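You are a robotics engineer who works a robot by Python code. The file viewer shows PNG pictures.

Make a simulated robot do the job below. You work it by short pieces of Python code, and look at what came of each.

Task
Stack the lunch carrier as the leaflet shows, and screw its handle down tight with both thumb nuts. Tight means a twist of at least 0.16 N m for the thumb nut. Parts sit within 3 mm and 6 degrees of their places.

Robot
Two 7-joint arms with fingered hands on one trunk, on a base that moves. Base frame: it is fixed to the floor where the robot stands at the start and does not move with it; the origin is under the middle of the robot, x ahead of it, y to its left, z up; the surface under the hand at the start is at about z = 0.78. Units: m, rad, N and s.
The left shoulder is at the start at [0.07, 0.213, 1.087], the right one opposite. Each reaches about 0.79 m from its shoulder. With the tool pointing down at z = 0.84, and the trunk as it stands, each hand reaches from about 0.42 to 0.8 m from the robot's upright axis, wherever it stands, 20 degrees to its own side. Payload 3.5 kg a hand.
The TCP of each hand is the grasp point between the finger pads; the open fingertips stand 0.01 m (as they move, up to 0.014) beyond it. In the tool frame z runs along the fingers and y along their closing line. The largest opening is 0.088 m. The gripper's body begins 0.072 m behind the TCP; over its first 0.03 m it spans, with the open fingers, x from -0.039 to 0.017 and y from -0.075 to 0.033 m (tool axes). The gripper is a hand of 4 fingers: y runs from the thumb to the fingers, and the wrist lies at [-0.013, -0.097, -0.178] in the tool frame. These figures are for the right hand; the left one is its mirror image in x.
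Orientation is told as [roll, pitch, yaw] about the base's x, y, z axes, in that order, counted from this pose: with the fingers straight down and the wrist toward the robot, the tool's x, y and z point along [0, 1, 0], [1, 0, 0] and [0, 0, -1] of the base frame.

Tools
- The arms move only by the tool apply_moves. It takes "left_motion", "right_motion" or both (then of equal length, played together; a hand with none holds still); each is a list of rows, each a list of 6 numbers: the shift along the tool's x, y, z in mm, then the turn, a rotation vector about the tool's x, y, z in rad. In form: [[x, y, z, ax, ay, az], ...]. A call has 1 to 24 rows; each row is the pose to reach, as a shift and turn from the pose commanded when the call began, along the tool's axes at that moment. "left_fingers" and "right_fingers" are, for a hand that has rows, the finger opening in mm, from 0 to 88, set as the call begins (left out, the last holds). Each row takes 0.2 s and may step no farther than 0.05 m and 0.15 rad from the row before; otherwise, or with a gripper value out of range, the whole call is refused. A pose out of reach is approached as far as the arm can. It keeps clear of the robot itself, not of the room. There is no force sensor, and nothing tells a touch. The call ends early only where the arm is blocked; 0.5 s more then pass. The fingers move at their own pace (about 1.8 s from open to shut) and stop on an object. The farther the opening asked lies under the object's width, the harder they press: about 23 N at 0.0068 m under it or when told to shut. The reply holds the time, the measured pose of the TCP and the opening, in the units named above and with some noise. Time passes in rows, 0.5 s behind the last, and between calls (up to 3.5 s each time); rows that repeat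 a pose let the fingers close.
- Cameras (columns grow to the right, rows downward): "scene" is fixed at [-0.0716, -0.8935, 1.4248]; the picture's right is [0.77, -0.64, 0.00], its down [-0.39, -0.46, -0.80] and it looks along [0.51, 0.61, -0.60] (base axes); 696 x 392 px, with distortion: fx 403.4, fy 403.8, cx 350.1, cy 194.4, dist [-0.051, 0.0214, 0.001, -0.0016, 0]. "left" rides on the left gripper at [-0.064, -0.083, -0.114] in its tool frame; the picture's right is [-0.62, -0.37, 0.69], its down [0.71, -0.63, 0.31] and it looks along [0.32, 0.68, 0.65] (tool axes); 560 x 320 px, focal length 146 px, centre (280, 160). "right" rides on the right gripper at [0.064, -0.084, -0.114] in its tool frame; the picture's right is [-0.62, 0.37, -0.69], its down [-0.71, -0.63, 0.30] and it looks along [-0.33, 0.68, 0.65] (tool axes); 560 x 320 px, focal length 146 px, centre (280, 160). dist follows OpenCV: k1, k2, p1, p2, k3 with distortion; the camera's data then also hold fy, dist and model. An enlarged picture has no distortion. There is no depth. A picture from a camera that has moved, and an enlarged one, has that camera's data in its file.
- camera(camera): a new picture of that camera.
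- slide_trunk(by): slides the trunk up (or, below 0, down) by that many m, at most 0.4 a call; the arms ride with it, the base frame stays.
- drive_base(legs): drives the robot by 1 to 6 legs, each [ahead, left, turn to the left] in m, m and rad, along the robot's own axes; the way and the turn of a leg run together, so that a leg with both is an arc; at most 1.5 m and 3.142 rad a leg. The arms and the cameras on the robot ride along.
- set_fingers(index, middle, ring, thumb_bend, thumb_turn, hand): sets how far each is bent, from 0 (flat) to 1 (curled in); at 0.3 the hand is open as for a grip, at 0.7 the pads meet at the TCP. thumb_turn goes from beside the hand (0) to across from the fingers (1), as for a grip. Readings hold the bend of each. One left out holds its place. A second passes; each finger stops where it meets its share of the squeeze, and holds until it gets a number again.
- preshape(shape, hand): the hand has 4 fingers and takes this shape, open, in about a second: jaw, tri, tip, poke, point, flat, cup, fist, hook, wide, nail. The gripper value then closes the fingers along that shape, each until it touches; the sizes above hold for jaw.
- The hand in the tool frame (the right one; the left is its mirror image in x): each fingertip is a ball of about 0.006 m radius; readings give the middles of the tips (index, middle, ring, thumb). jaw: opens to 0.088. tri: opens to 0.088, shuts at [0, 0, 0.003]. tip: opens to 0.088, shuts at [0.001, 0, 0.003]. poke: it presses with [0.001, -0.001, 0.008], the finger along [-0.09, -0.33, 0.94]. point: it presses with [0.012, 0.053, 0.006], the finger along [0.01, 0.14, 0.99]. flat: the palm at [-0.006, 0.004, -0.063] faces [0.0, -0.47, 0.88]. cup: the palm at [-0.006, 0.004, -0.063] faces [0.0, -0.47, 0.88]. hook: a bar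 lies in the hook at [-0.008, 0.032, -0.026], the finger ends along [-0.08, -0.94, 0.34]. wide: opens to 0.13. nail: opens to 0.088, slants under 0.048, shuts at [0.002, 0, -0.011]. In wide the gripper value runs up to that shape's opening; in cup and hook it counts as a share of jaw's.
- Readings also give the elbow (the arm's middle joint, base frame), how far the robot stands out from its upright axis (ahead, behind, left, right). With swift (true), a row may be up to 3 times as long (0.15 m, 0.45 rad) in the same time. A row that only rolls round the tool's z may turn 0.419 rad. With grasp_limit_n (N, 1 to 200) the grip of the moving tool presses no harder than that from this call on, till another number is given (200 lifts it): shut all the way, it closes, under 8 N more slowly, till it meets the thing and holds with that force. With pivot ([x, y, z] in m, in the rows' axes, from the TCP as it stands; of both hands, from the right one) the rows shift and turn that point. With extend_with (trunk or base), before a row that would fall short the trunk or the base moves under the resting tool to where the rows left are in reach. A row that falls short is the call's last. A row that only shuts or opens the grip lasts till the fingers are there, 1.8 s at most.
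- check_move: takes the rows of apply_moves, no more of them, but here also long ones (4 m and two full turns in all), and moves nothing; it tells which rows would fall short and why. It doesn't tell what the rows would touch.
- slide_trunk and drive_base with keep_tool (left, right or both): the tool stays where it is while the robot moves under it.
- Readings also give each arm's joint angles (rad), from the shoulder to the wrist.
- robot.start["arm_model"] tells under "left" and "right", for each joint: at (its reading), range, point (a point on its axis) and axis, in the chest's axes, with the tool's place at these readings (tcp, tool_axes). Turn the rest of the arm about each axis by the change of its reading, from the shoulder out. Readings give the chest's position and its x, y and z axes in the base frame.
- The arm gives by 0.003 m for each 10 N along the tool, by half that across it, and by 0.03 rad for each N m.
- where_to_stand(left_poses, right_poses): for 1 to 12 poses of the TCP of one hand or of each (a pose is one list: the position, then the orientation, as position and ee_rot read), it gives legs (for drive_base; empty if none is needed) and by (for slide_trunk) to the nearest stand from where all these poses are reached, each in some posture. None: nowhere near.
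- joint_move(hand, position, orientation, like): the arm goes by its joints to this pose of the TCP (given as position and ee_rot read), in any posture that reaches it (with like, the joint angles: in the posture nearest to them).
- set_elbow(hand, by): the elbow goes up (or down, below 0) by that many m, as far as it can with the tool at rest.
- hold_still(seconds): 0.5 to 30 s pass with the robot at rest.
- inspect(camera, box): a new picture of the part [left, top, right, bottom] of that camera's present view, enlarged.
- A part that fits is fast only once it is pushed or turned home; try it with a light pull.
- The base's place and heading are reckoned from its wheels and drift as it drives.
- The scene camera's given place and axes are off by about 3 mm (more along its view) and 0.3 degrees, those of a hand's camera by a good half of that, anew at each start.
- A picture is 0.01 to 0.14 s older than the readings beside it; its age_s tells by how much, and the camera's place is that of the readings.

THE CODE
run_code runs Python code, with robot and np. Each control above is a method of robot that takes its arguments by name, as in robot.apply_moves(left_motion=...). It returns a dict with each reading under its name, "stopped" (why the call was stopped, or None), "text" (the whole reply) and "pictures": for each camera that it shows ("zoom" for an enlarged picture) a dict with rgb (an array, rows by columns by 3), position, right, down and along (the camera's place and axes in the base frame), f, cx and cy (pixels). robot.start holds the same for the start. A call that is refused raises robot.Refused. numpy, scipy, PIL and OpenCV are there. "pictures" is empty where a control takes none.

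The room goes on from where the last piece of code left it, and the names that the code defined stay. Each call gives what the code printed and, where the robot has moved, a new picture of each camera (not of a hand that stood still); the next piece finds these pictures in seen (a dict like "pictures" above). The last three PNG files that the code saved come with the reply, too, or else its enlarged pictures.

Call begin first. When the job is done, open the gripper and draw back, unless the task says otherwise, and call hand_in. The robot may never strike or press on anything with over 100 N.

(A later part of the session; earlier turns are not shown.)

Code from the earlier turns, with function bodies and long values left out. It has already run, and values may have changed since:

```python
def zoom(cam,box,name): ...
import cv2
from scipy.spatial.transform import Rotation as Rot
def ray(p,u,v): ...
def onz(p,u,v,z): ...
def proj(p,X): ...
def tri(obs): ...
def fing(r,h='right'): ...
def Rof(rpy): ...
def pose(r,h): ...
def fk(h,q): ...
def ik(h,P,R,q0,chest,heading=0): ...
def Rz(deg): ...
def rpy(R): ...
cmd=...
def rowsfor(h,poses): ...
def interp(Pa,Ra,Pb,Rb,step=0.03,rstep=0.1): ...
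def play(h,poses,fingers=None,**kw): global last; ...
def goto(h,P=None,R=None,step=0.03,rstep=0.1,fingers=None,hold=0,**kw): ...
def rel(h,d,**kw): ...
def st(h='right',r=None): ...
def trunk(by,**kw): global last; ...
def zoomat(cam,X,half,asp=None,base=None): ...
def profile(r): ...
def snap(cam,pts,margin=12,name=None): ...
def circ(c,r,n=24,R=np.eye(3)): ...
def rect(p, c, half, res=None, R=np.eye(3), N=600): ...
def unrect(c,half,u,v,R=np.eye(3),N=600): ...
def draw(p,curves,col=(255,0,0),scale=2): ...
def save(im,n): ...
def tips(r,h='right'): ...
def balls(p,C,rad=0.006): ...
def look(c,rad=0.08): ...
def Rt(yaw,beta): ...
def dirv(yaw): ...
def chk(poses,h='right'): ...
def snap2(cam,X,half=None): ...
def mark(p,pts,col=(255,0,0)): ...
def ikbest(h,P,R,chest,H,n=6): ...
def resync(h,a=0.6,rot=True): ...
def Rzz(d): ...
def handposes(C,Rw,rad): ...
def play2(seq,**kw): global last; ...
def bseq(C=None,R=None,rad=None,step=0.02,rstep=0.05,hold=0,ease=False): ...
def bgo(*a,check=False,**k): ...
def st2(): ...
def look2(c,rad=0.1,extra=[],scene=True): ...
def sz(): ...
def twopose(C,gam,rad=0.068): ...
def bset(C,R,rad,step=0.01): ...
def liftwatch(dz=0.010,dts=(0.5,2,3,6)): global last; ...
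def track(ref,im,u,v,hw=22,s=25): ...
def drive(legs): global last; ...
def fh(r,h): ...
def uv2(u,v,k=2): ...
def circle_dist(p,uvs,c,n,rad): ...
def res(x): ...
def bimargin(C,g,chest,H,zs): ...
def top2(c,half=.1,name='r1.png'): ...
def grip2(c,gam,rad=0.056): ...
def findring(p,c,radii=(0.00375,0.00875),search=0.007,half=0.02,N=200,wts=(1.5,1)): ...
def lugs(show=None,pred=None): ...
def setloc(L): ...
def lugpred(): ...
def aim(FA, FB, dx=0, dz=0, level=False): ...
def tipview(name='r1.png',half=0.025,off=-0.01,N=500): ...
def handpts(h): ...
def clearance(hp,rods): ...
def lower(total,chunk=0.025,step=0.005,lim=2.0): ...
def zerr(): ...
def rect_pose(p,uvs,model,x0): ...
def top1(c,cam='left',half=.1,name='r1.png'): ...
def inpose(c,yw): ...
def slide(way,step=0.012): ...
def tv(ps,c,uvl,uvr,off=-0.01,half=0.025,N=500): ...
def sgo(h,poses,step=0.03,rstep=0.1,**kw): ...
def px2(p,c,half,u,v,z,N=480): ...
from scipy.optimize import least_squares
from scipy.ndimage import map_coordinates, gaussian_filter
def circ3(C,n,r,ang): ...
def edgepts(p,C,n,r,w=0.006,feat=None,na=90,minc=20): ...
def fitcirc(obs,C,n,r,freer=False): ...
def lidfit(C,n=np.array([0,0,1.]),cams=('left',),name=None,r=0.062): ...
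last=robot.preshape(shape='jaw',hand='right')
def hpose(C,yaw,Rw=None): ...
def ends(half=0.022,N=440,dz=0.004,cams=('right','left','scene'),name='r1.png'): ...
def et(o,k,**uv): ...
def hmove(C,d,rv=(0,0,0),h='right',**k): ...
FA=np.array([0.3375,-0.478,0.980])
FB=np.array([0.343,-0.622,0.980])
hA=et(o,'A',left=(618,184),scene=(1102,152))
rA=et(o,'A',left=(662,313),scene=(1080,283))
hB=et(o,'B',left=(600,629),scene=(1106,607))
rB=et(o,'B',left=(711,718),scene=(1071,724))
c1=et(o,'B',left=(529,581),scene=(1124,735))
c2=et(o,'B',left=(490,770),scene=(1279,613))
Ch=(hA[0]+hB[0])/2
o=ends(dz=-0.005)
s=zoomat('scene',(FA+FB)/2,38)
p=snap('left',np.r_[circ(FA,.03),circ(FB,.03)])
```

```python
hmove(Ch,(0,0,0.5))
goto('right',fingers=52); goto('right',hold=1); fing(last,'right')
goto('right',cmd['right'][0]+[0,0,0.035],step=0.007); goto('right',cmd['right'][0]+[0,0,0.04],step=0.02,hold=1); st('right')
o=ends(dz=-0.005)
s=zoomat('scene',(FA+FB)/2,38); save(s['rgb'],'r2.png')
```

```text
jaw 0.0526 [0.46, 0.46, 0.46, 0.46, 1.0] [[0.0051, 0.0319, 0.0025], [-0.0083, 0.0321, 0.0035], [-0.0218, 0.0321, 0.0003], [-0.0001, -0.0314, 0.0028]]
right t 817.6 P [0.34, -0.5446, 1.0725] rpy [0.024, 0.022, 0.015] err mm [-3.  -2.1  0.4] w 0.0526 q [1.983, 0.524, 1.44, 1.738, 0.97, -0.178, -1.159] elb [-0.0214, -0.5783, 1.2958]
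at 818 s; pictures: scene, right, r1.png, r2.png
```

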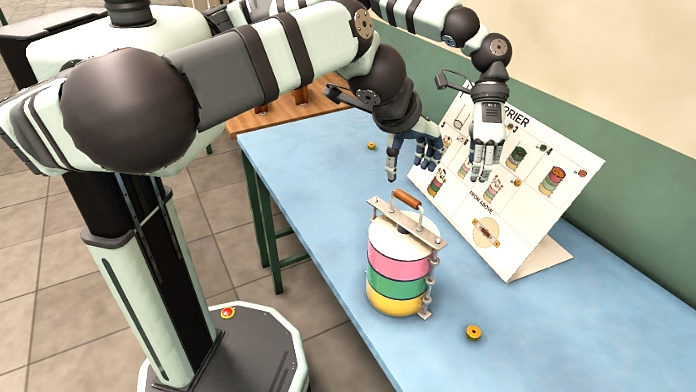

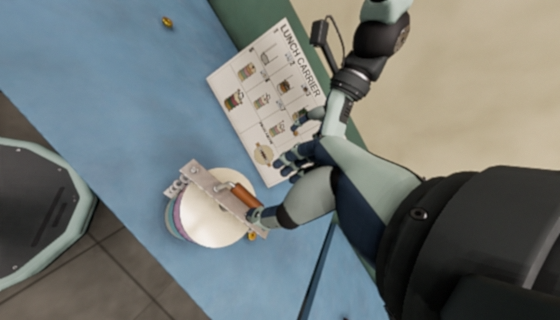

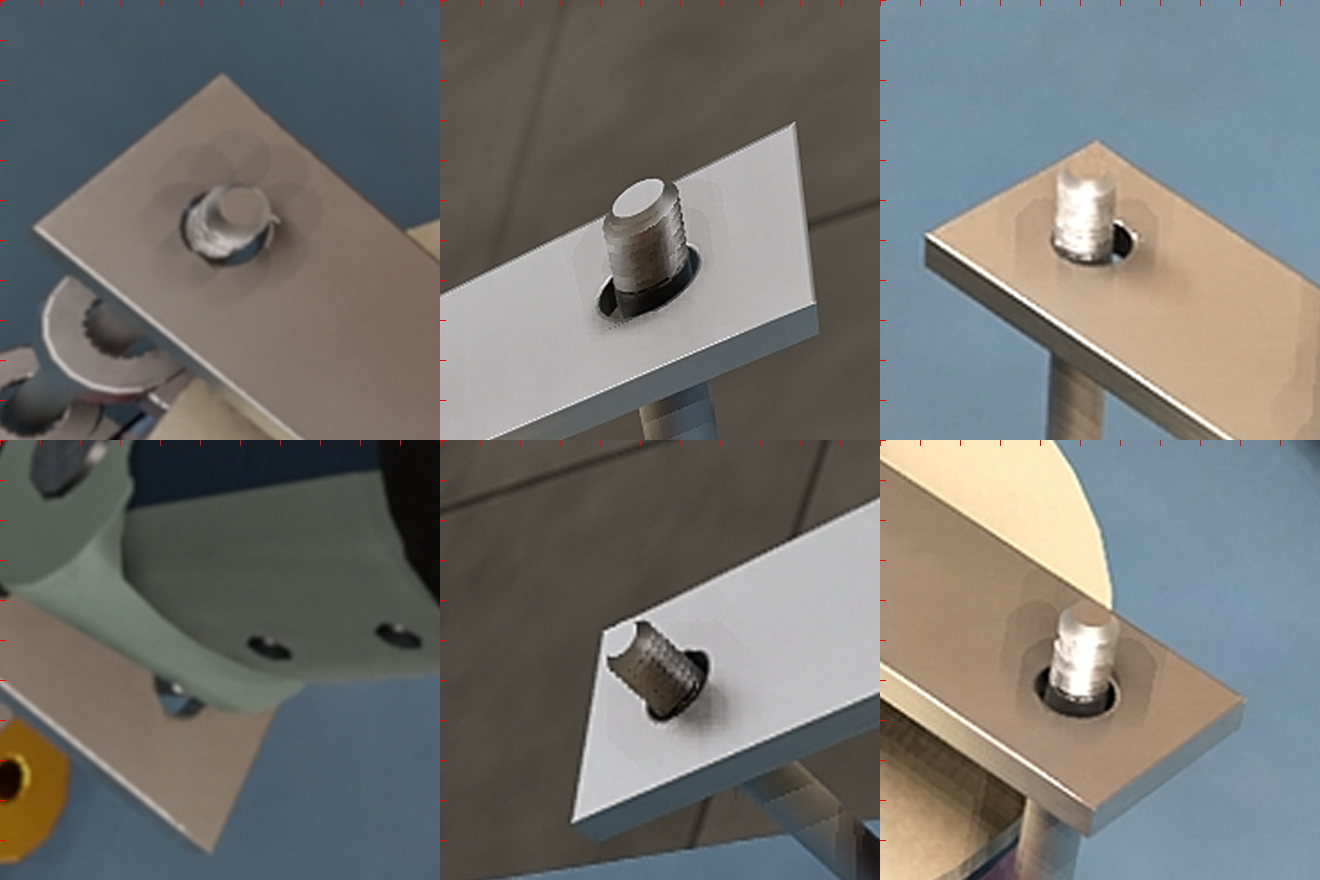

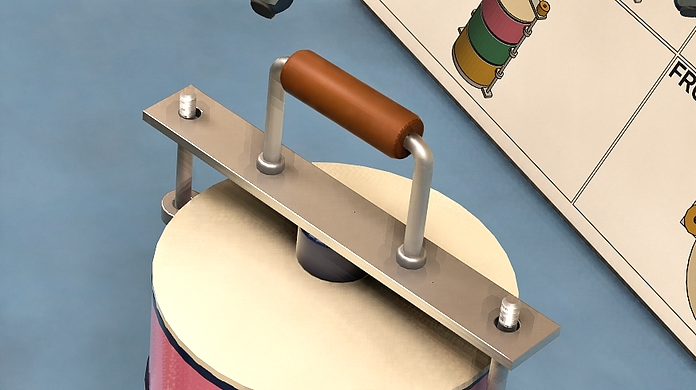

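```python
n1=np.array([0.375,-0.714,0.787])
s=zoomat('scene',n1,14); save(s['rgb'],'r1.png')
z=robot.inspect(camera='scene',box=[470,160,540,215])['pictures']['zoom']; save(z['rgb'],'r2.png')
z=robot.inspect(camera='left',box=[240,235,360,320])['pictures']['zoom']; save(cv2.resize(z['rgb'][::-1,::-1],None,fx=2,fy=2,interpolation=cv2.INTER_CUBIC),'r3.png')
```

```text
at 818 s; pictures: r1.png, r2.png, r3.png
```

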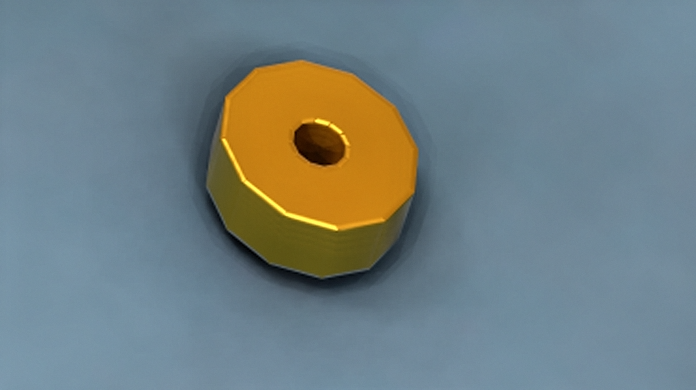

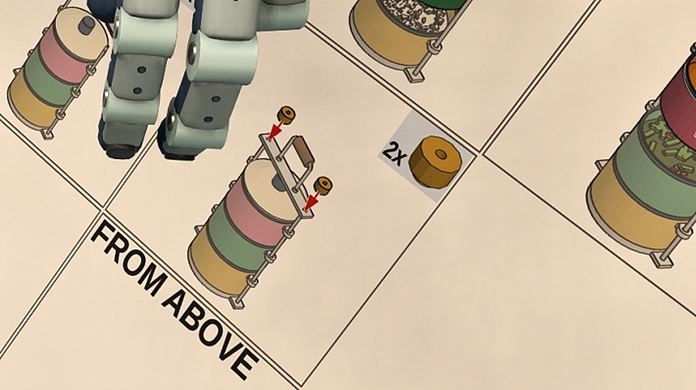

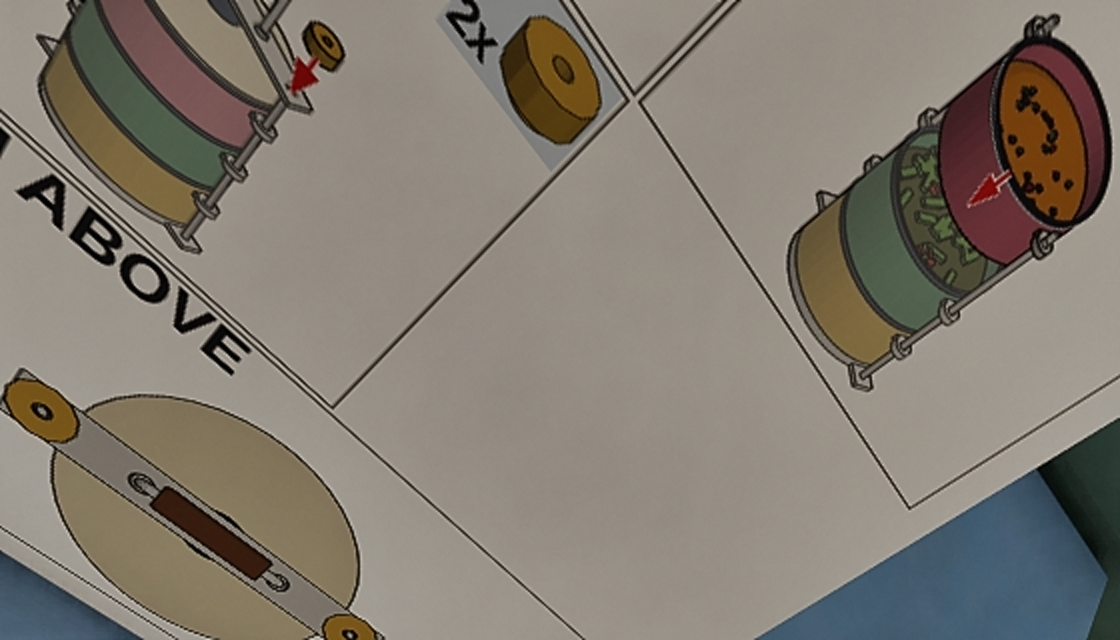

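```python
n1=np.array([0.375,-0.714,0.793])
wr=[(np.array([0.37,-0.72,1.06]),Rz(20)),(np.array([0.38,-0.735,0.92]),Rz(45)),(n1+[0,0,.045],Rz(45))]
print(chk(wr+[(n1,Rz(45))],'right'))
sgo('right',wr[:1]); last=robot.preshape(shape='tri',hand='right')
sgo('right',wr[1:],fingers=46); goto('right',hold=2); fing(last,'right')
def nutview(c,cams=('right','left','scene'),half=0.025,N=440,name='r1.png'):
    pp={cam:zoomat(cam,c,27 if cam!='scene' else 33) for cam in cams}
    ims=[rect(pp[cam],c,half,N=N) for cam in cams]
    for im in ims:
        for j in range(0,N,44): im[j,:6]=(255,0,0); im[:6,j]=(255,0,0)
    save(np.hstack(ims),name); return pp
pp=nutview(n1)
```

```text
right hand would fall short: row 2, 3, 4 (row 2: the arm is stretched; short by 0.111 m and 0.349 rad; no clear posture reaches the last pose from here; it does with the base 0.1 m ahead and 0.0 to the left and the trunk moved by -0.15; with extend_with the robot looks for a place from which the rows are in reach)
right t 819.9 P [0.3704, -0.722, 1.0595] rpy [-0.001, 0.002, 0.353] err mm [ 0.4 -2.  -0.5] w 0.0526 q [1.843, 0.068, 0.817, 0.394, 0.607, -1.21, -1.803] elb [0.1022, -0.5424, 1.2521]
right hand would fall short: row 1, 2 (row 1: the arm is stretched; short by 0.104 m and 0.332 rad; no clear posture reaches the last pose from here; it does with the base 0.1 m ahead and 0.0 to the left; with extend_with the robot looks for a place from which the rows are in reach)
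Traceback (most recent call last):
  File "code146", line 5, in <module>
    sgo('right',wr[1:],fingers=46); goto('right',hold=2); fing(last,'right')
    ~~~^^^^^^^^^^^^^^^^^^^^^^^^^^^
  File "code101", line 3, in sgo
    if not t.startswith('every'): print(t); raise RuntimeError('no reach')
                                            ^^^^^^^^^^^^^^^^^^^^^^^^^^^^^^
RuntimeError: no reach
at 821 s; pictures: scene, right
```

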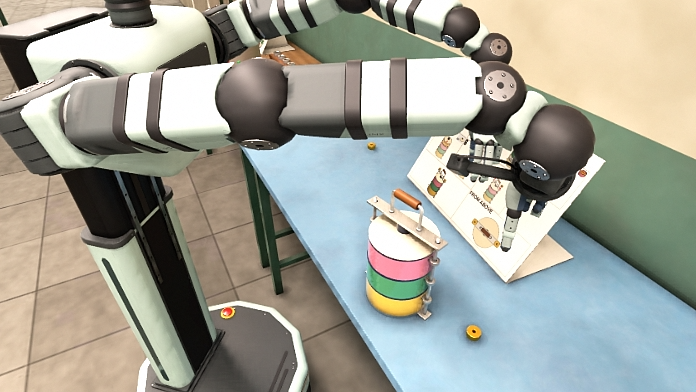

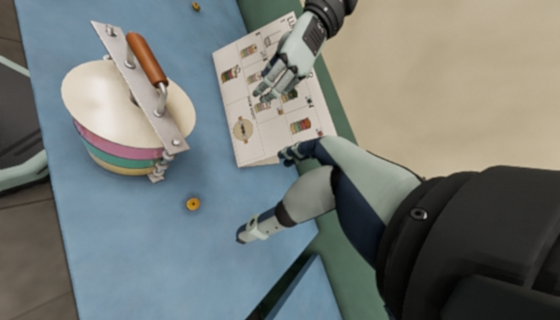

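```python
sgo('right',[(np.array([0.27,-0.62,1.10]),Rz(0))])
n2=np.array([0.686,-0.10,0.793])
sgo('left',[(np.array([0.51,-0.52,1.01]),Rz(-105)),(np.array([0.53,-0.42,0.99]),Rz(-80)),(np.array([0.57,-0.28,0.94]),Rz(-45)),(n2+[0,0,.07],Rz(-40))])
sgo('left',[(n2+[0,0,.035],Rz(-40))],fingers=46,step=0.015); goto('left',hold=2); fing(last,'left')
def nutview(c,cams=('right','left','scene'),half=0.025,N=440,name='r1.png'):
    pp={cam:zoomat(cam,c,33) for cam in cams}
    ims=[rect(pp[cam],c,half,N=N) for cam in cams]
    for im in ims:
        for j in range(0,N,44): im[j,:6]=(255,0,0); im[:6,j]=(255,0,0)
    save(np.hstack(ims),name); return pp
pp=nutview(n2,cams=('left','scene'))
```

```text
right t 822.8 P [0.2669, -0.6216, 1.1013] rpy [-0.004, 0.001, -0.002] err mm [-3.1 -1.6  1.3] w 0.0858 q [1.986, 0.77, 1.517, 1.707, 1.094, -0.276, -1.407] elb [-0.0933, -0.5888, 1.2856]
left t 830.4 P [0.6849, -0.1014, 0.8639] rpy [0.005, -0.002, -0.696] err mm [-1.1 -1.4  0.9] w 0.0503 q [2.229, 2.07, 0.86, 1.918, 0.878, 0.377, -1.616] elb [0.4413, 0.1727, 1.104]
left t 831.5 P [0.6846, -0.1003, 0.8308] rpy [0.005, -0.002, -0.696] err mm [-1.4 -0.3  2.8] w 0.046 q [2.246, 2.07, 0.714, 1.861, 0.728, 0.375, -1.689] elb [0.4413, 0.1719, 1.1006]
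tri 0.046 [0.49, 0.49, 0.95, 0.49, 1.0] [[-0.007, 0.0295, 0.0033], [0.0071, 0.0294, 0.0025], [0.0213, -0.0055, -0.0452], [-0.0001, -0.0291, 0.0027]]
at 832 s; pictures: scene, right, left, r1.png
```

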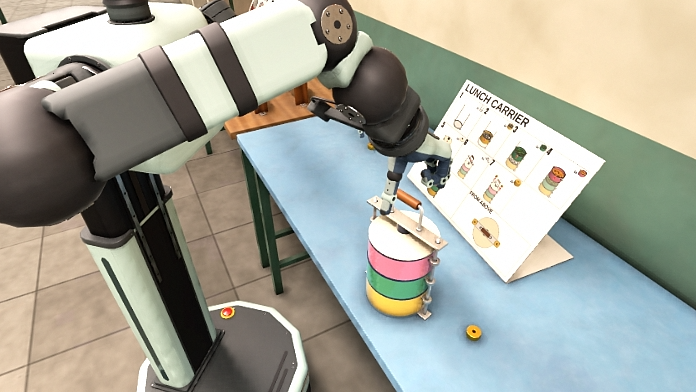

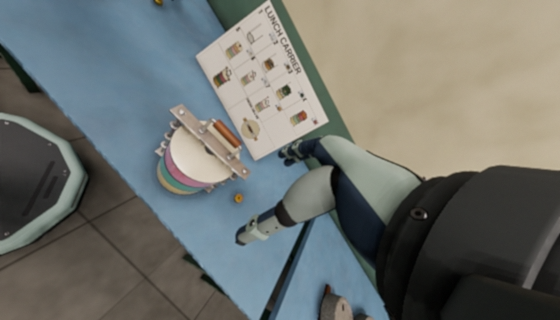

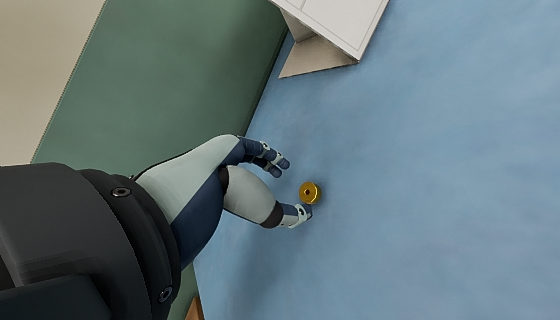

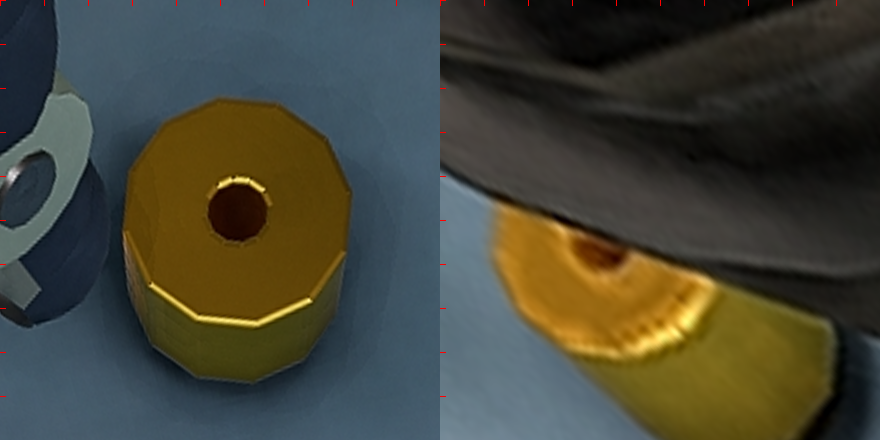

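```python
def servo(h,P,R=None,n=2,gain=0.8,tol=0.0006):
    for i in range(n):
        e=np.array(P)-pose(last,h)[0]
        if np.linalg.norm(e)<tol: break
        goto(h,cmd[h][0]+gain*e,hold=1)
    print('servo',h,np.round((pose(last,h)[0]-P)*1000,1))
n2=np.array([0.6869,-0.102,0.792]); Rn2=Rz(-40); Pg=n2+Rn2@[0,0.002,0]
goto('left',Pg+[0,0,.012],Rn2,step=0.008,hold=1); servo('left',Pg+[0,0,.012])
goto('left',cmd['left'][0]-[0,0,.0115],step=0.004,hold=1); st('left'); print(pose(last,'left')[0]-Pg)
goto('left',fingers=0,grasp_limit_n=10); fing(last,'left')
goto('left',cmd['left'][0]+[0,0,.024],step=0.008,hold=1); fing(last,'left')
P,R=pose(last,'left'); p=zoomat('left',P,35); save(cv2.resize(p['rgb'],None,fx=2,fy=2,interpolation=cv2.INTER_CUBIC),'r1.png')
```

```text
servo left [-0.2 -0.2 -0.2]
left t 835.4 P [0.6883, -0.1045, 0.794] rpy [0.005, -0.002, -0.696] err mm [-1.5 -2.   1.9] w 0.046 q [2.304, 2.046, 0.546, 1.782, 0.597, 0.356, -1.738] elb [0.4476, 0.1635, 1.0894]
[-0.0001 -0.0012  0.002 ]
tri 0.0185 [0.62, 0.62, 0.98, 0.6, 1.0] [[-0.0083, 0.0154, 0.0038], [0.0074, 0.0156, 0.0028], [0.0209, -0.0061, -0.0499], [0.0, -0.017, 0.0027]]
tri 0.0187 [0.62, 0.62, 1.0, 0.6, 1.0] [[-0.0079, 0.0136, 0.0043], [0.0074, 0.0156, 0.0028], [0.0212, -0.0044, -0.055], [0.0, -0.017, 0.0027]]
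at 838 s; pictures: scene, left, r1.png
```

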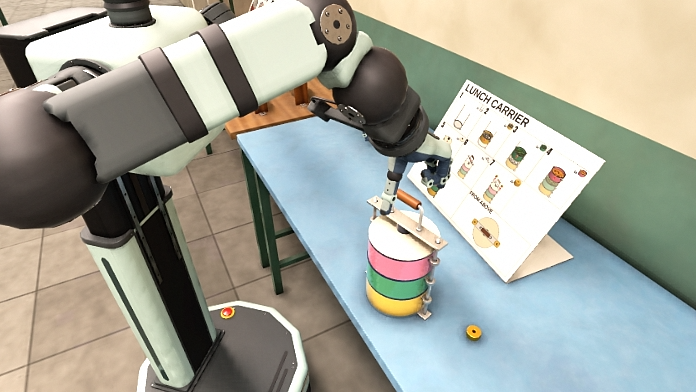

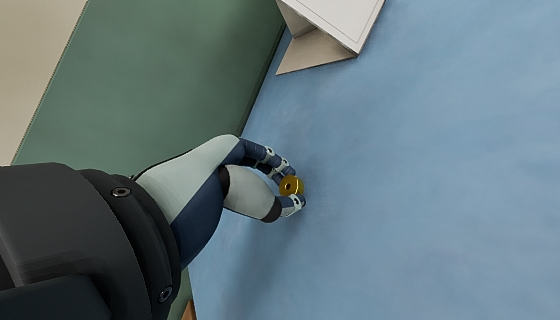

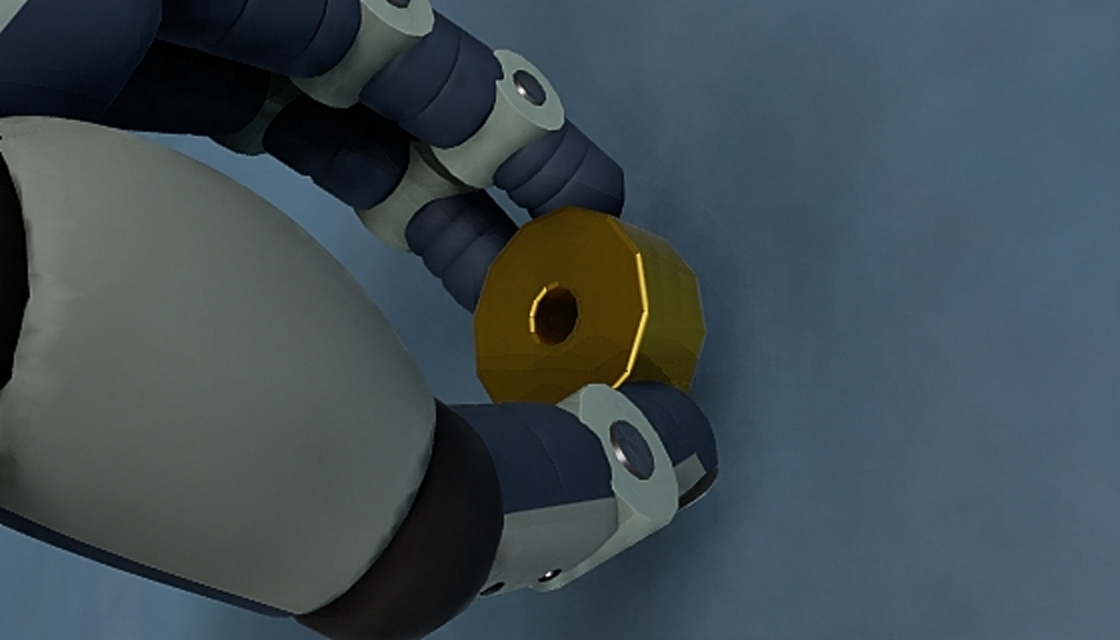

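```python
spot=np.array([0.42,-0.31,0.7945])
sgo('left',[(np.array([0.66,-0.12,0.85]),Rz(-40)),(np.array([0.55,-0.24,0.85]),Rz(-45)),(spot+[0,0,.04],Rz(-50))],step=0.02)
sgo('left',[(spot+[0,0,.01],Rz(-50))],step=0.008,hold=1); servo('left',spot+[0,0,.01])
goto('left',cmd['left'][0]-[0,0,.0115],step=0.002,hold=2); st('left'); fing(last,'left')
goto('left',fingers=46); goto('left',cmd['left'][0]+[0,0,.04],step=0.01,hold=1); st('left')
pp=nutview(np.array([0.42,-0.31,0.792]),cams=('left','scene'))
```

```text
left t 845.0 P [0.419, -0.3108, 0.8345] rpy [0.0, 0.001, -0.868] err mm [-1.  -0.8  0. ] w 0.0176 q [1.822, 0.367, 0.6, 2.405, 1.019, 1.03, 0.428] elb [0.5092, -0.2261, 1.2359]
left t 846.7 P [0.4195, -0.3105, 0.8061] rpy [0.0, 0.001, -0.866] err mm [-0.5 -0.5  1.6] w 0.0178 q [1.737, 0.393, 0.588, 2.33, 0.925, 1.08, 0.298] elb [0.5176, -0.2231, 1.2103]
servo left [-1.1 -0.7 -1.6]
left t 849.6 P [0.4198, -0.3097, 0.7937] rpy [-0.002, 0.001, -0.866] err mm [-0.8 -1.2  0.9] w 0.0173 q [1.707, 0.401, 0.562, 2.3, 0.843, 1.105, 0.223] elb [0.5197, -0.2229, 1.2021]
tri 0.0173 [0.62, 0.62, 1.0, 0.6, 1.0] [[-0.0068, 0.0133, 0.0044], [0.0084, 0.0141, 0.003], [0.0212, -0.0044, -0.055], [0.0003, -0.0169, 0.0022]]
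left t 852.4 P [0.4188, -0.3103, 0.8336] rpy [-0.002, 0.003, -0.868] err mm [-1.8 -1.8  0.8] w 0.0448 q [1.812, 0.384, 0.62, 2.41, 1.044, 1.031, 0.429] elb [0.5151, -0.2218, 1.2322]
at 852 s; pictures: scene, left, r1.png
```

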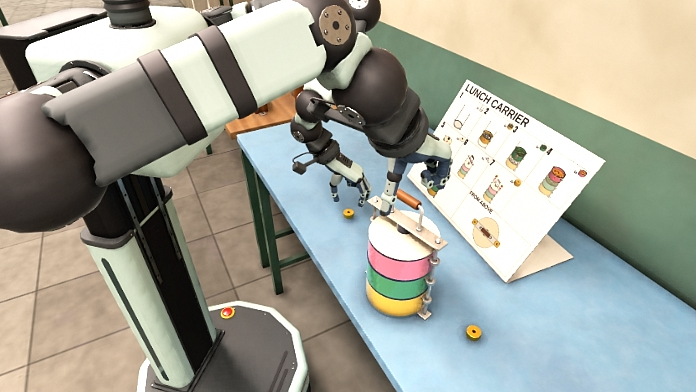

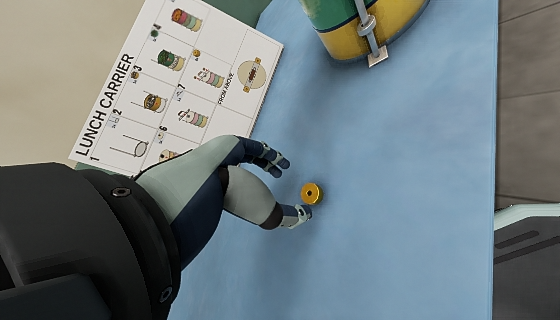

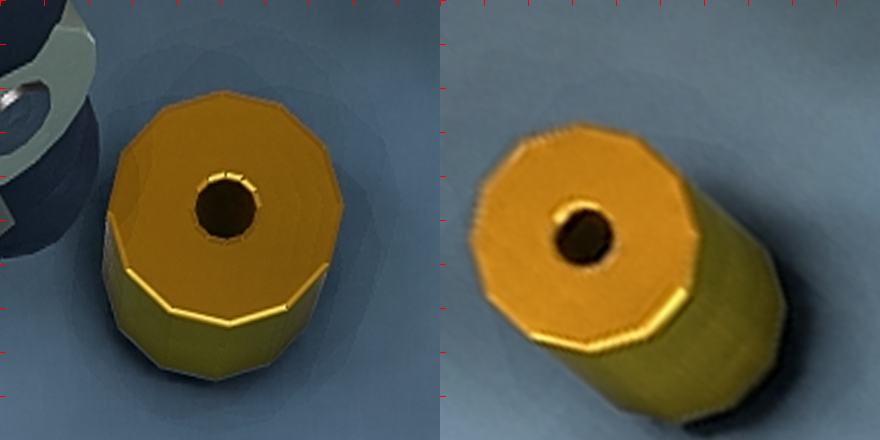

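```python
sgo('left',[(np.array([0.48,-0.33,0.90]),Rz(-55)),(np.array([0.52,-0.38,1.02]),Rz(-70))])
tasks=[('right',(0.343,-0.622,0.985),y) for y in (50,0,-50)]+[('right',(0.3375,-0.478,0.985),y) for y in (60,15,-25)]+[('right',(0.375,-0.714,0.793),35),('right',(0.42,-0.31,0.793),0),('left',(0.505,-0.57,1.02),-135),('left',(0.3375,-0.478,0.985),-45),('left',(0.3375,-0.478,0.985),10)]
for bx,by,hd,cz in ((0.04,-0.24,-45,1.186),(0.04,-0.24,-45,1.10),(0.0,-0.30,-30,1.15),(0.02,-0.27,-38,1.15)):
    out=[]
    for h,P,y in tasks:
        q,e,m=ikbest(h,np.array(P),Rz(y),np.array([bx,by,cz]),np.radians(hd),n=4); out.append('%.2f'%m if e<0.001 else 'X%.3f'%e)
    print(bx,by,hd,cz,out)
```

```text
left t 855.3 P [0.5186, -0.3791, 1.022] rpy [0.003, -0.002, -1.221] err mm [-1.4  0.9  2. ] w 0.0448 q [2.461, 0.915, 0.705, 2.19, 0.777, 0.154, -0.698] elb [0.537, -0.0341, 1.3279]
0.04 -0.24 -45 1.186 ['0.88', '0.51', '0.44', '0.62', '0.32', '0.30', '0.55', '0.03', '0.56', '0.12', '0.03']
0.04 -0.24 -45 1.1 ['0.59', '0.30', '0.36', '0.54', '0.36', '0.10', '0.57', '0.03', '0.59', '0.15', '0.11']
0.0 -0.3 -30 1.15 ['0.61', '0.31', '0.26', '0.44', '0.23', '0.16', '0.76', '0.10', '0.46', '0.15', '0.08']
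0.02 -0.27 -38 1.15 ['0.59', '0.37', '0.42', '0.52', '0.28', '0.27', '0.53', '0.03', '0.57', '0.12', '0.04']
at 855 s; pictures: scene, left
```

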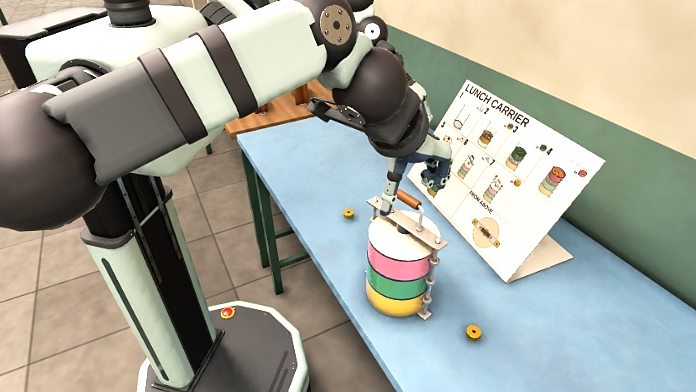

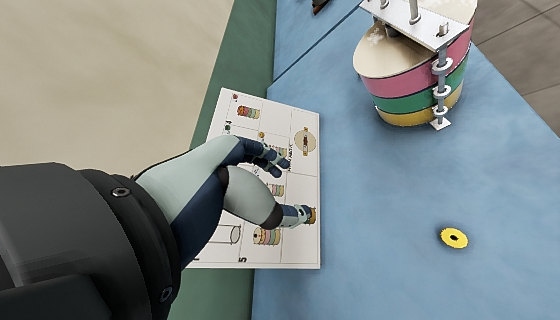

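```python
sgo('left',[(np.array([0.51,-0.52,1.02]),Rz(-105)),(np.array([0.50,-0.555,1.02]),Rz(-135))])
n2=np.array([0.4215,-0.3106,0.792]); Rn2=Rz(10)
wr=[(np.array([0.36,-0.42,1.08]),Rz(10)),(np.array([0.42,-0.31,0.97]),Rn2),(n2+[0,0,.04],Rn2)]
print(chk(wr+[(n2,Rn2)],'right'))
sgo('right',wr,fingers=46); goto('right',hold=2); fing(last,'right')
pp=nutview(n2,cams=('right','scene'))
```

```text
left t 859.6 P [0.4992, -0.5555, 1.0207] rpy [-0.002, 0.005, -2.358] err mm [-0.8 -0.5  0.7] w 0.0448 q [2.014, 0.323, 0.721, 1.1, 0.239, -0.911, -1.585] elb [0.4937, -0.2263, 1.2937]
every row is in reach
right t 865.3 P [0.4187, -0.3122, 0.8321] rpy [-0.007, 0.0, 0.178] err mm [-2.8 -1.6  0.1] w 0.0459 q [1.478, -0.093, 1.18, 1.658, 0.62, 0.475, -1.121] elb [0.1451, -0.508, 1.1544]
tri 0.0459 [0.49, 0.49, 0.95, 0.49, 1.0] [[0.0072, 0.0287, 0.0032], [-0.007, 0.0285, 0.0028], [-0.0207, -0.0056, -0.0454], [0.0003, -0.03, 0.0032]]
at 866 s; pictures: scene, right, left, r1.png
```

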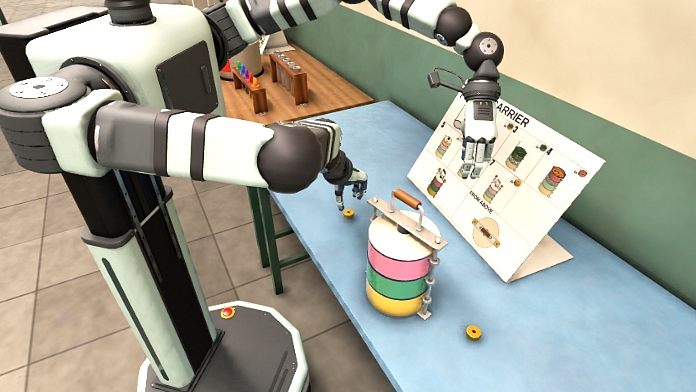

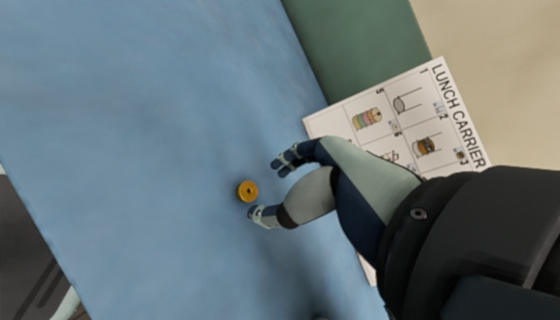

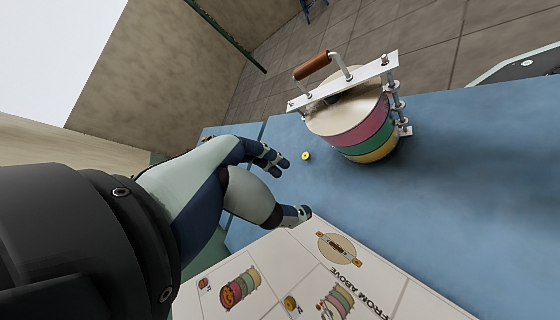

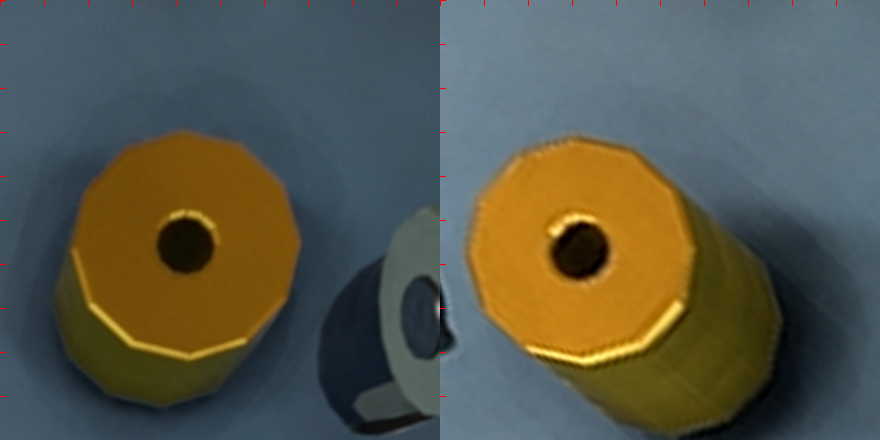

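```python
n2=np.array([0.4190,-0.3072,0.792]); Rn2=Rz(15); Pg=n2+Rn2@[0,0.001,0]
goto('right',Pg+[0.002,0.001,.012],Rn2,step=0.008,hold=1); servo('right',Pg+[0,0,.012])
goto('right',cmd['right'][0]-[0,0,.012],step=0.004,hold=1); st('right'); print(pose(last,'right')[0]-Pg)
P,R=pose(last,'right'); p0=zoomat('right',P,30)
goto('right',fingers=0,grasp_limit_n=10); fing(last,'right'); goto('right',hold=1); fing(last,'right')
P,R=pose(last,'right'); p1=zoomat('right',P,30)
goto('right',cmd['right'][0]+[0,0,.024],step=0.008,hold=1); fing(last,'right')
P,R=pose(last,'right'); p2=zoomat('right',P,30)
save(np.vstack([p0['rgb'],p1['rgb'],p2['rgb']]),'r1.png')
s=zoomat('scene',P,20); save(s['rgb'],'r2.png')
```

```text
servo right [1.1 0.3 0.4]
right t 869.6 P [0.4206, -0.306, 0.7921] rpy [-0.002, 0.005, 0.265] err mm [-2.8 -0.4  1. ] w 0.0459 q [1.405, -0.115, 1.107, 1.555, 0.503, 0.408, -1.283] elb [0.1461, -0.5004, 1.1307]
[0.0006 0.0009 0.0001]
tri 0.0176 [0.62, 0.62, 0.96, 0.6, 1.0] [[0.007, 0.0142, 0.0037], [-0.0073, 0.014, 0.0044], [-0.0214, -0.0067, -0.0473], [-0.0005, -0.018, 0.003]]
tri 0.0187 [0.63, 0.62, 1.0, 0.6, 1.0] [[0.0073, 0.0132, 0.0029], [-0.0076, 0.0142, 0.0026], [-0.0204, -0.0059, -0.0539], [-0.0004, -0.0186, 0.0022]]
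tri 0.0187 [0.63, 0.62, 1.0, 0.6, 1.0] [[0.0073, 0.0132, 0.0029], [-0.0076, 0.0142, 0.0026], [-0.0206, -0.0027, -0.0551], [-0.0004, -0.0186, 0.0022]]
at 873 s; pictures: scene, right, r1.png, r2.png
```

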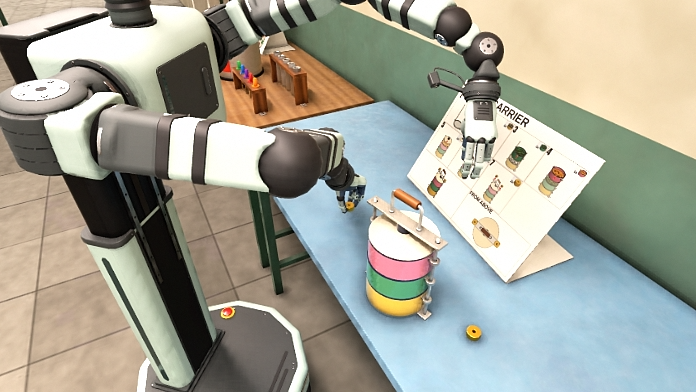

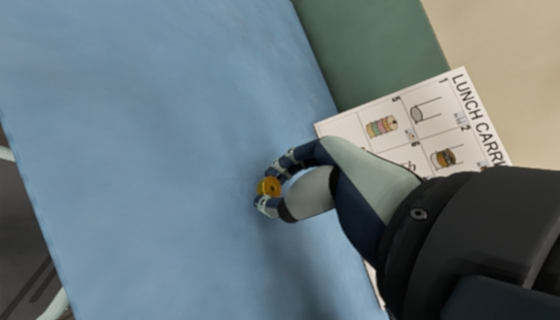

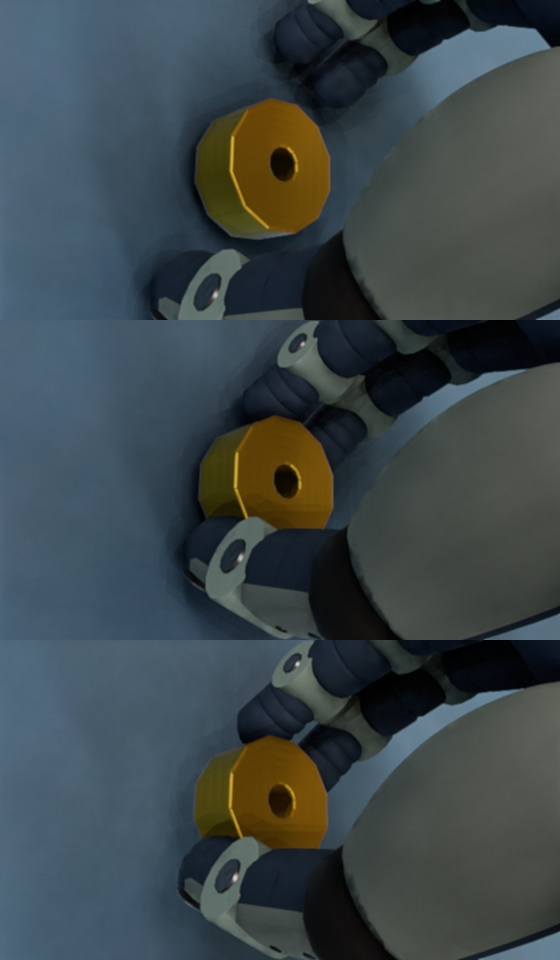

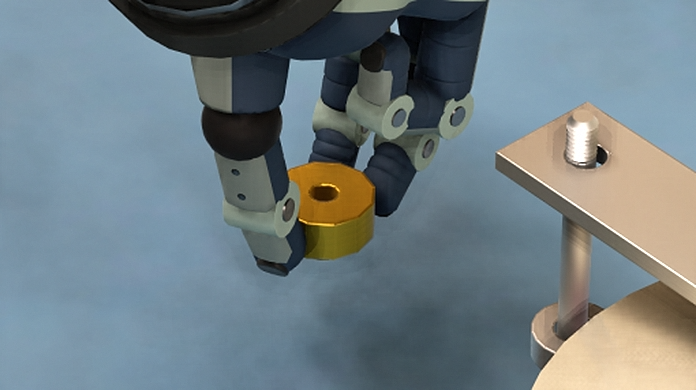

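```python
NR=0.0131; NH=0.012
def nutmodel(cam_dir_local):
    a=np.arange(13)*np.pi/6; V=np.c_[NR*np.cos(a),NR*np.sin(a),0*a]; pts=[];tan=[]
    for i in range(12):
        m=(V[i]+V[i+1])/2; front=(m@cam_dir_local)>0.001
        for s in (0.2,0.5,0.8):
            q=V[i]*(1-s)+V[i+1]*s
            if front: pts.append(q-[0,0,NH]); tan.append(V[i+1]-V[i])
            else: pts.append(q); tan.append(V[i+1]-V[i])
    return np.array(pts),np.array(tan)
def gold(im):
    f=im.astype(float)+3; return (f[...,0]+f[...,1]*0.5-1.5*f[...,2])/(f.sum(2))
def nutfit(pl,C,Rn,fixtilt=False,ws=(10,5,3,2),verbose=True):
    G=[gaussian_filter(gold(p['rgb']),0.8) for p in pl]
    for w in ws:
        data=[]
        for p,g in zip(pl,G):
            d=Rn.T@(p['position']-C); d[2]=0; d/=np.linalg.norm(d); X,T=nutmodel(d)
            uv=proj(p,C+X@Rn.T); t=proj(p,C+(X+T*0.01)@Rn.T)-uv; t/=np.linalg.norm(t,axis=1)[:,None]
            nn=np.c_[t[:,1],-t[:,0]]; c0=proj(p,C-Rn[:,2]*NH/2)[0]; nn*=np.sign(((uv-c0)*nn).sum(1))[:,None]
            sc=p['f']/abs((C-p['position'])@p['along'])*0.0002
            s=np.linspace(-w-1.5,w+1.5,int(8*(w+1.5))+1)*sc; keep=[];tg=[]
            for i in range(len(X)):
                q=uv[i]+np.outer(s,nn[i]); v=map_coordinates(g,[q[:,1],q[:,0]],order=1,mode='nearest'); dd=v[:-8]-v[8:]; j=np.argmax(dd)
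                if dd[j]>0.15 and 0<j<len(dd)-1 and v[j]>0.3: keep.append(i); tg.append(q[j+4])
            data.append((p,X[keep],np.array(tg),nn[keep],sc))
        def res(x):
            Rr=Rot.from_rotvec([0,0,x[5]] if fixtilt else x[3:]).as_matrix()@Rn
            return np.concatenate([((proj(p,C+x[:3]+X@Rr.T)-tg)*nn).sum(1)/sc*0.2 for p,X,tg,nn,sc in data]+[x[3:5]*0.5])
        s=least_squares(res,np.zeros(6),loss='cauchy',f_scale=0.12,x_scale=[.001]*3+[.05]*3)
        C=C+s.x[:3]; Rn=Rot.from_rotvec([0,0,s.x[5]] if fixtilt else s.x[3:]).as_matrix()@Rn
    if verbose: print('nut top',C,'axis',Rn[:,2].round(3),'phase %.1f'%(np.degrees(np.arctan2(Rn[1,0],Rn[0,0]))%30),'res %.3f'%np.median(abs(s.fun)),[len(d[1]) for d in data])
    return C,Rn
def nutdraw(p,C,Rn):
    a=np.linspace(0,2*np.pi,13); V=np.c_[NR*np.cos(a),NR*np.sin(a),0*a]; im=p['rgb'].copy()
    for W in (V,V-[0,0,NH],V*0.0033/NR):
        cv2.polylines(im,[np.round(proj(p,C+W@Rn.T)*16).astype(np.int32)],False,(255,0,0),1,cv2.LINE_AA,4)
    return im
ims=[]
for p,dz in ((p0,0),(p1,0),(p2,0.024)):
    C,Rn=nutfit([p],np.array([0.419,-0.307,0.792+dz]),np.eye(3)); ims.append(nutdraw(p,C,Rn))
print(R.T@(C-P),R.T@Rn[:,2])
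save(np.vstack(ims),'r1.png')
```

```text
nut top [ 0.4226 -0.3079  0.7909] axis [ 0.071 -0.053  0.996] phase 1.8 res 0.045 [23]
nut top [ 0.4225 -0.3083  0.7921] axis [ 0.051 -0.095  0.994] phase 1.9 res 0.037 [10]
nut top [ 0.4213 -0.3094  0.8153] axis [ 0.054 -0.107  0.993] phase 2.1 res 0.022 [12]
[-0.0012 -0.0001 -0.    ] [-0.119   0.0191 -0.9927]
at 873 s; pictures: r1.png
```

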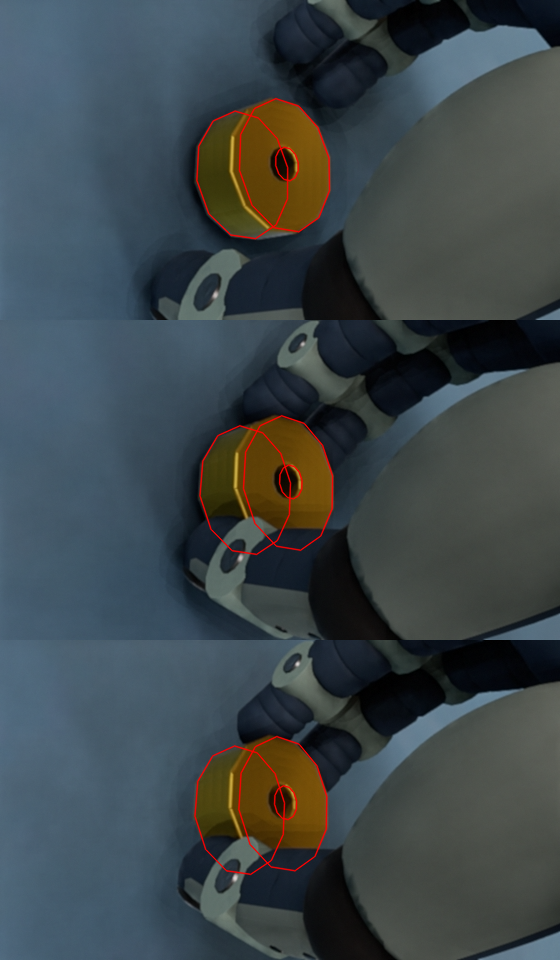

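```python
for NH in (0.010,0.0105,0.011,0.0115):
    print(NH); C,Rn=nutfit([p0],np.array([0.42,-0.307,0.792]),np.eye(3))
NH=0.0105
C,Rn=nutfit([p2],np.array([0.42,-0.307,0.816]),np.eye(3)); print(R.T@(C-P),R.T@Rn[:,2])
Cs,Rs=nutfit([s],np.array([0.418,-0.301,0.816]),np.eye(3),ws=(16,8,4,2))
save(np.vstack([cv2.resize(nutdraw(p2,C,Rn),(696,398)),nutdraw(s,Cs,Rs)]),'r1.png')
```

```text
0.01
nut top [ 0.4196 -0.3066  0.7931] axis [ 0.    -0.021  1.   ] phase 2.1 res 0.024 [22]
0.0105
nut top [ 0.4203 -0.3069  0.7927] axis [ 0.018 -0.035  0.999] phase 2.6 res 0.031 [22]
0.011
nut top [ 0.421  -0.3073  0.792 ] axis [ 0.015 -0.044  0.999] phase 1.9 res 0.026 [21]
0.0115
nut top [ 0.4218 -0.3077  0.7913] axis [ 0.037 -0.053  0.998] phase 2.5 res 0.027 [21]
nut top [ 0.4187 -0.3082  0.8175] axis [ 0.018 -0.09   0.996] phase 2.4 res 0.035 [13]
[ 0.0006 -0.0022 -0.0022] [-0.0932 -0.0113 -0.9956]
nut top [ 0.4226 -0.2983  0.8104] axis [ 0.006 -0.028  1.   ] phase 3.8 res 0.045 [17]
at 873 s; pictures: r1.png
```

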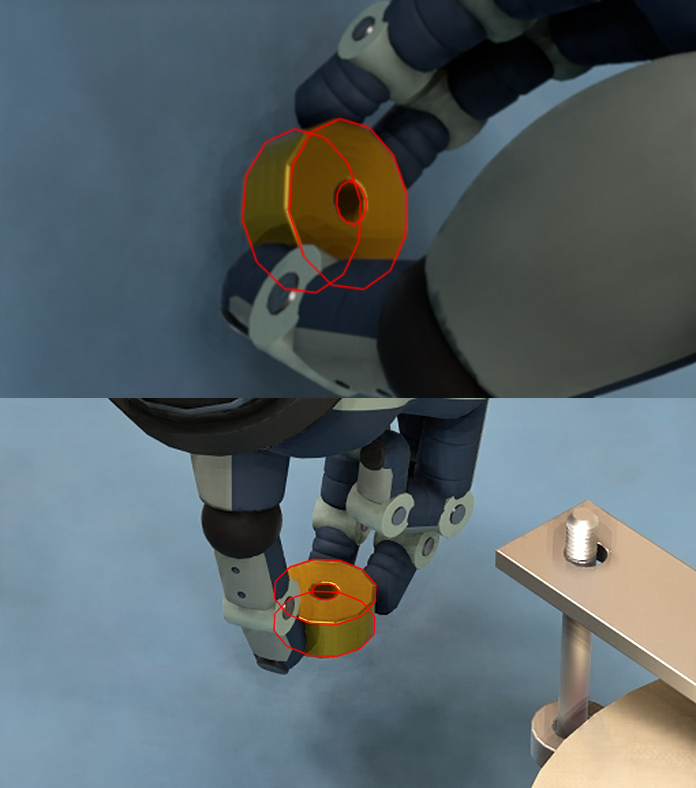

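```python
NH=0.010; NR=0.0130
nloc=np.array([0.0003,-0.0015,0.0005])   # nut top centre in the tool frame
FA=np.array([0.338,-0.481,0.980])
def npose(top,yaw,tilt=None):
    Rr=Rz(yaw) if tilt is None else Rot.from_rotvec(tilt).as_matrix()@Rz(yaw)
    return np.array(top)-Rr@nloc,Rr
sgo('right',[(np.array([0.42,-0.32,0.93]),Rz(15)),(np.array([0.38,-0.39,1.04]),Rz(15)),npose(FA+[0,0,.055],15)],step=0.02)
wl=[(np.array([0.50,-0.46,1.0]),Rz(-135)),(np.array([0.45,-0.42,0.96]),Rz(-140))]
print(chk(wl,'left')); sgo('left',wl); goto('left',hold=1)
def one(c,half=0.03,N=440,cams=('right','left','scene'),name='r1.png',k='A',o=None):
    out={} if o is None else o; ims=[]
    for cam in cams:
        p=zoomat(cam,c,30 if cam!='scene' else 33) if half<0.04 else snap(cam,np.r_[circ(c,half),circ(c+[0,0,half],half),circ(c-[0,0,half],half)],margin=2)
        u,v=proj(p,c)[0]; hw=half*p['f']/abs((c-p['position'])@p['along']); sc=N/(2*hw)
        M=np.array([[sc,0,N/2-sc*u],[0,sc,N/2-sc*v]]); im=cv2.warpAffine(p['rgb'],M,(N,N),flags=cv2.INTER_CUBIC)
        for j in range(0,N,40): im[j,:6]=(255,0,0); im[:6,j]=(255,0,0)
        ims.append(im); out[k,cam]=(p,u,v,sc,N)
    if name: save(np.hstack(ims),name)
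    out['im']=np.hstack(ims)
    return out
o0=one(FA,half=0.022)
```

```text
right t 878.5 P [0.3367, -0.4836, 1.0361] rpy [-0.002, 0.003, 0.265] err mm [-2.8 -2.7  0.6] w 0.019 q [1.911, 0.515, 1.445, 1.897, 0.878, -0.133, -1.265] elb [-0.0158, -0.5827, 1.2736]
every row is in reach
left t 881.3 P [0.4499, -0.4193, 0.9592] rpy [0.001, 0.001, -2.443] err mm [-0.1  0.7 -0.8] w 0.0448 q [2.178, 0.674, 0.62, 1.829, 0.269, -0.532, -1.756] elb [0.5368, -0.1249, 1.3048]
at 882 s; pictures: scene, right, left, r1.png
```

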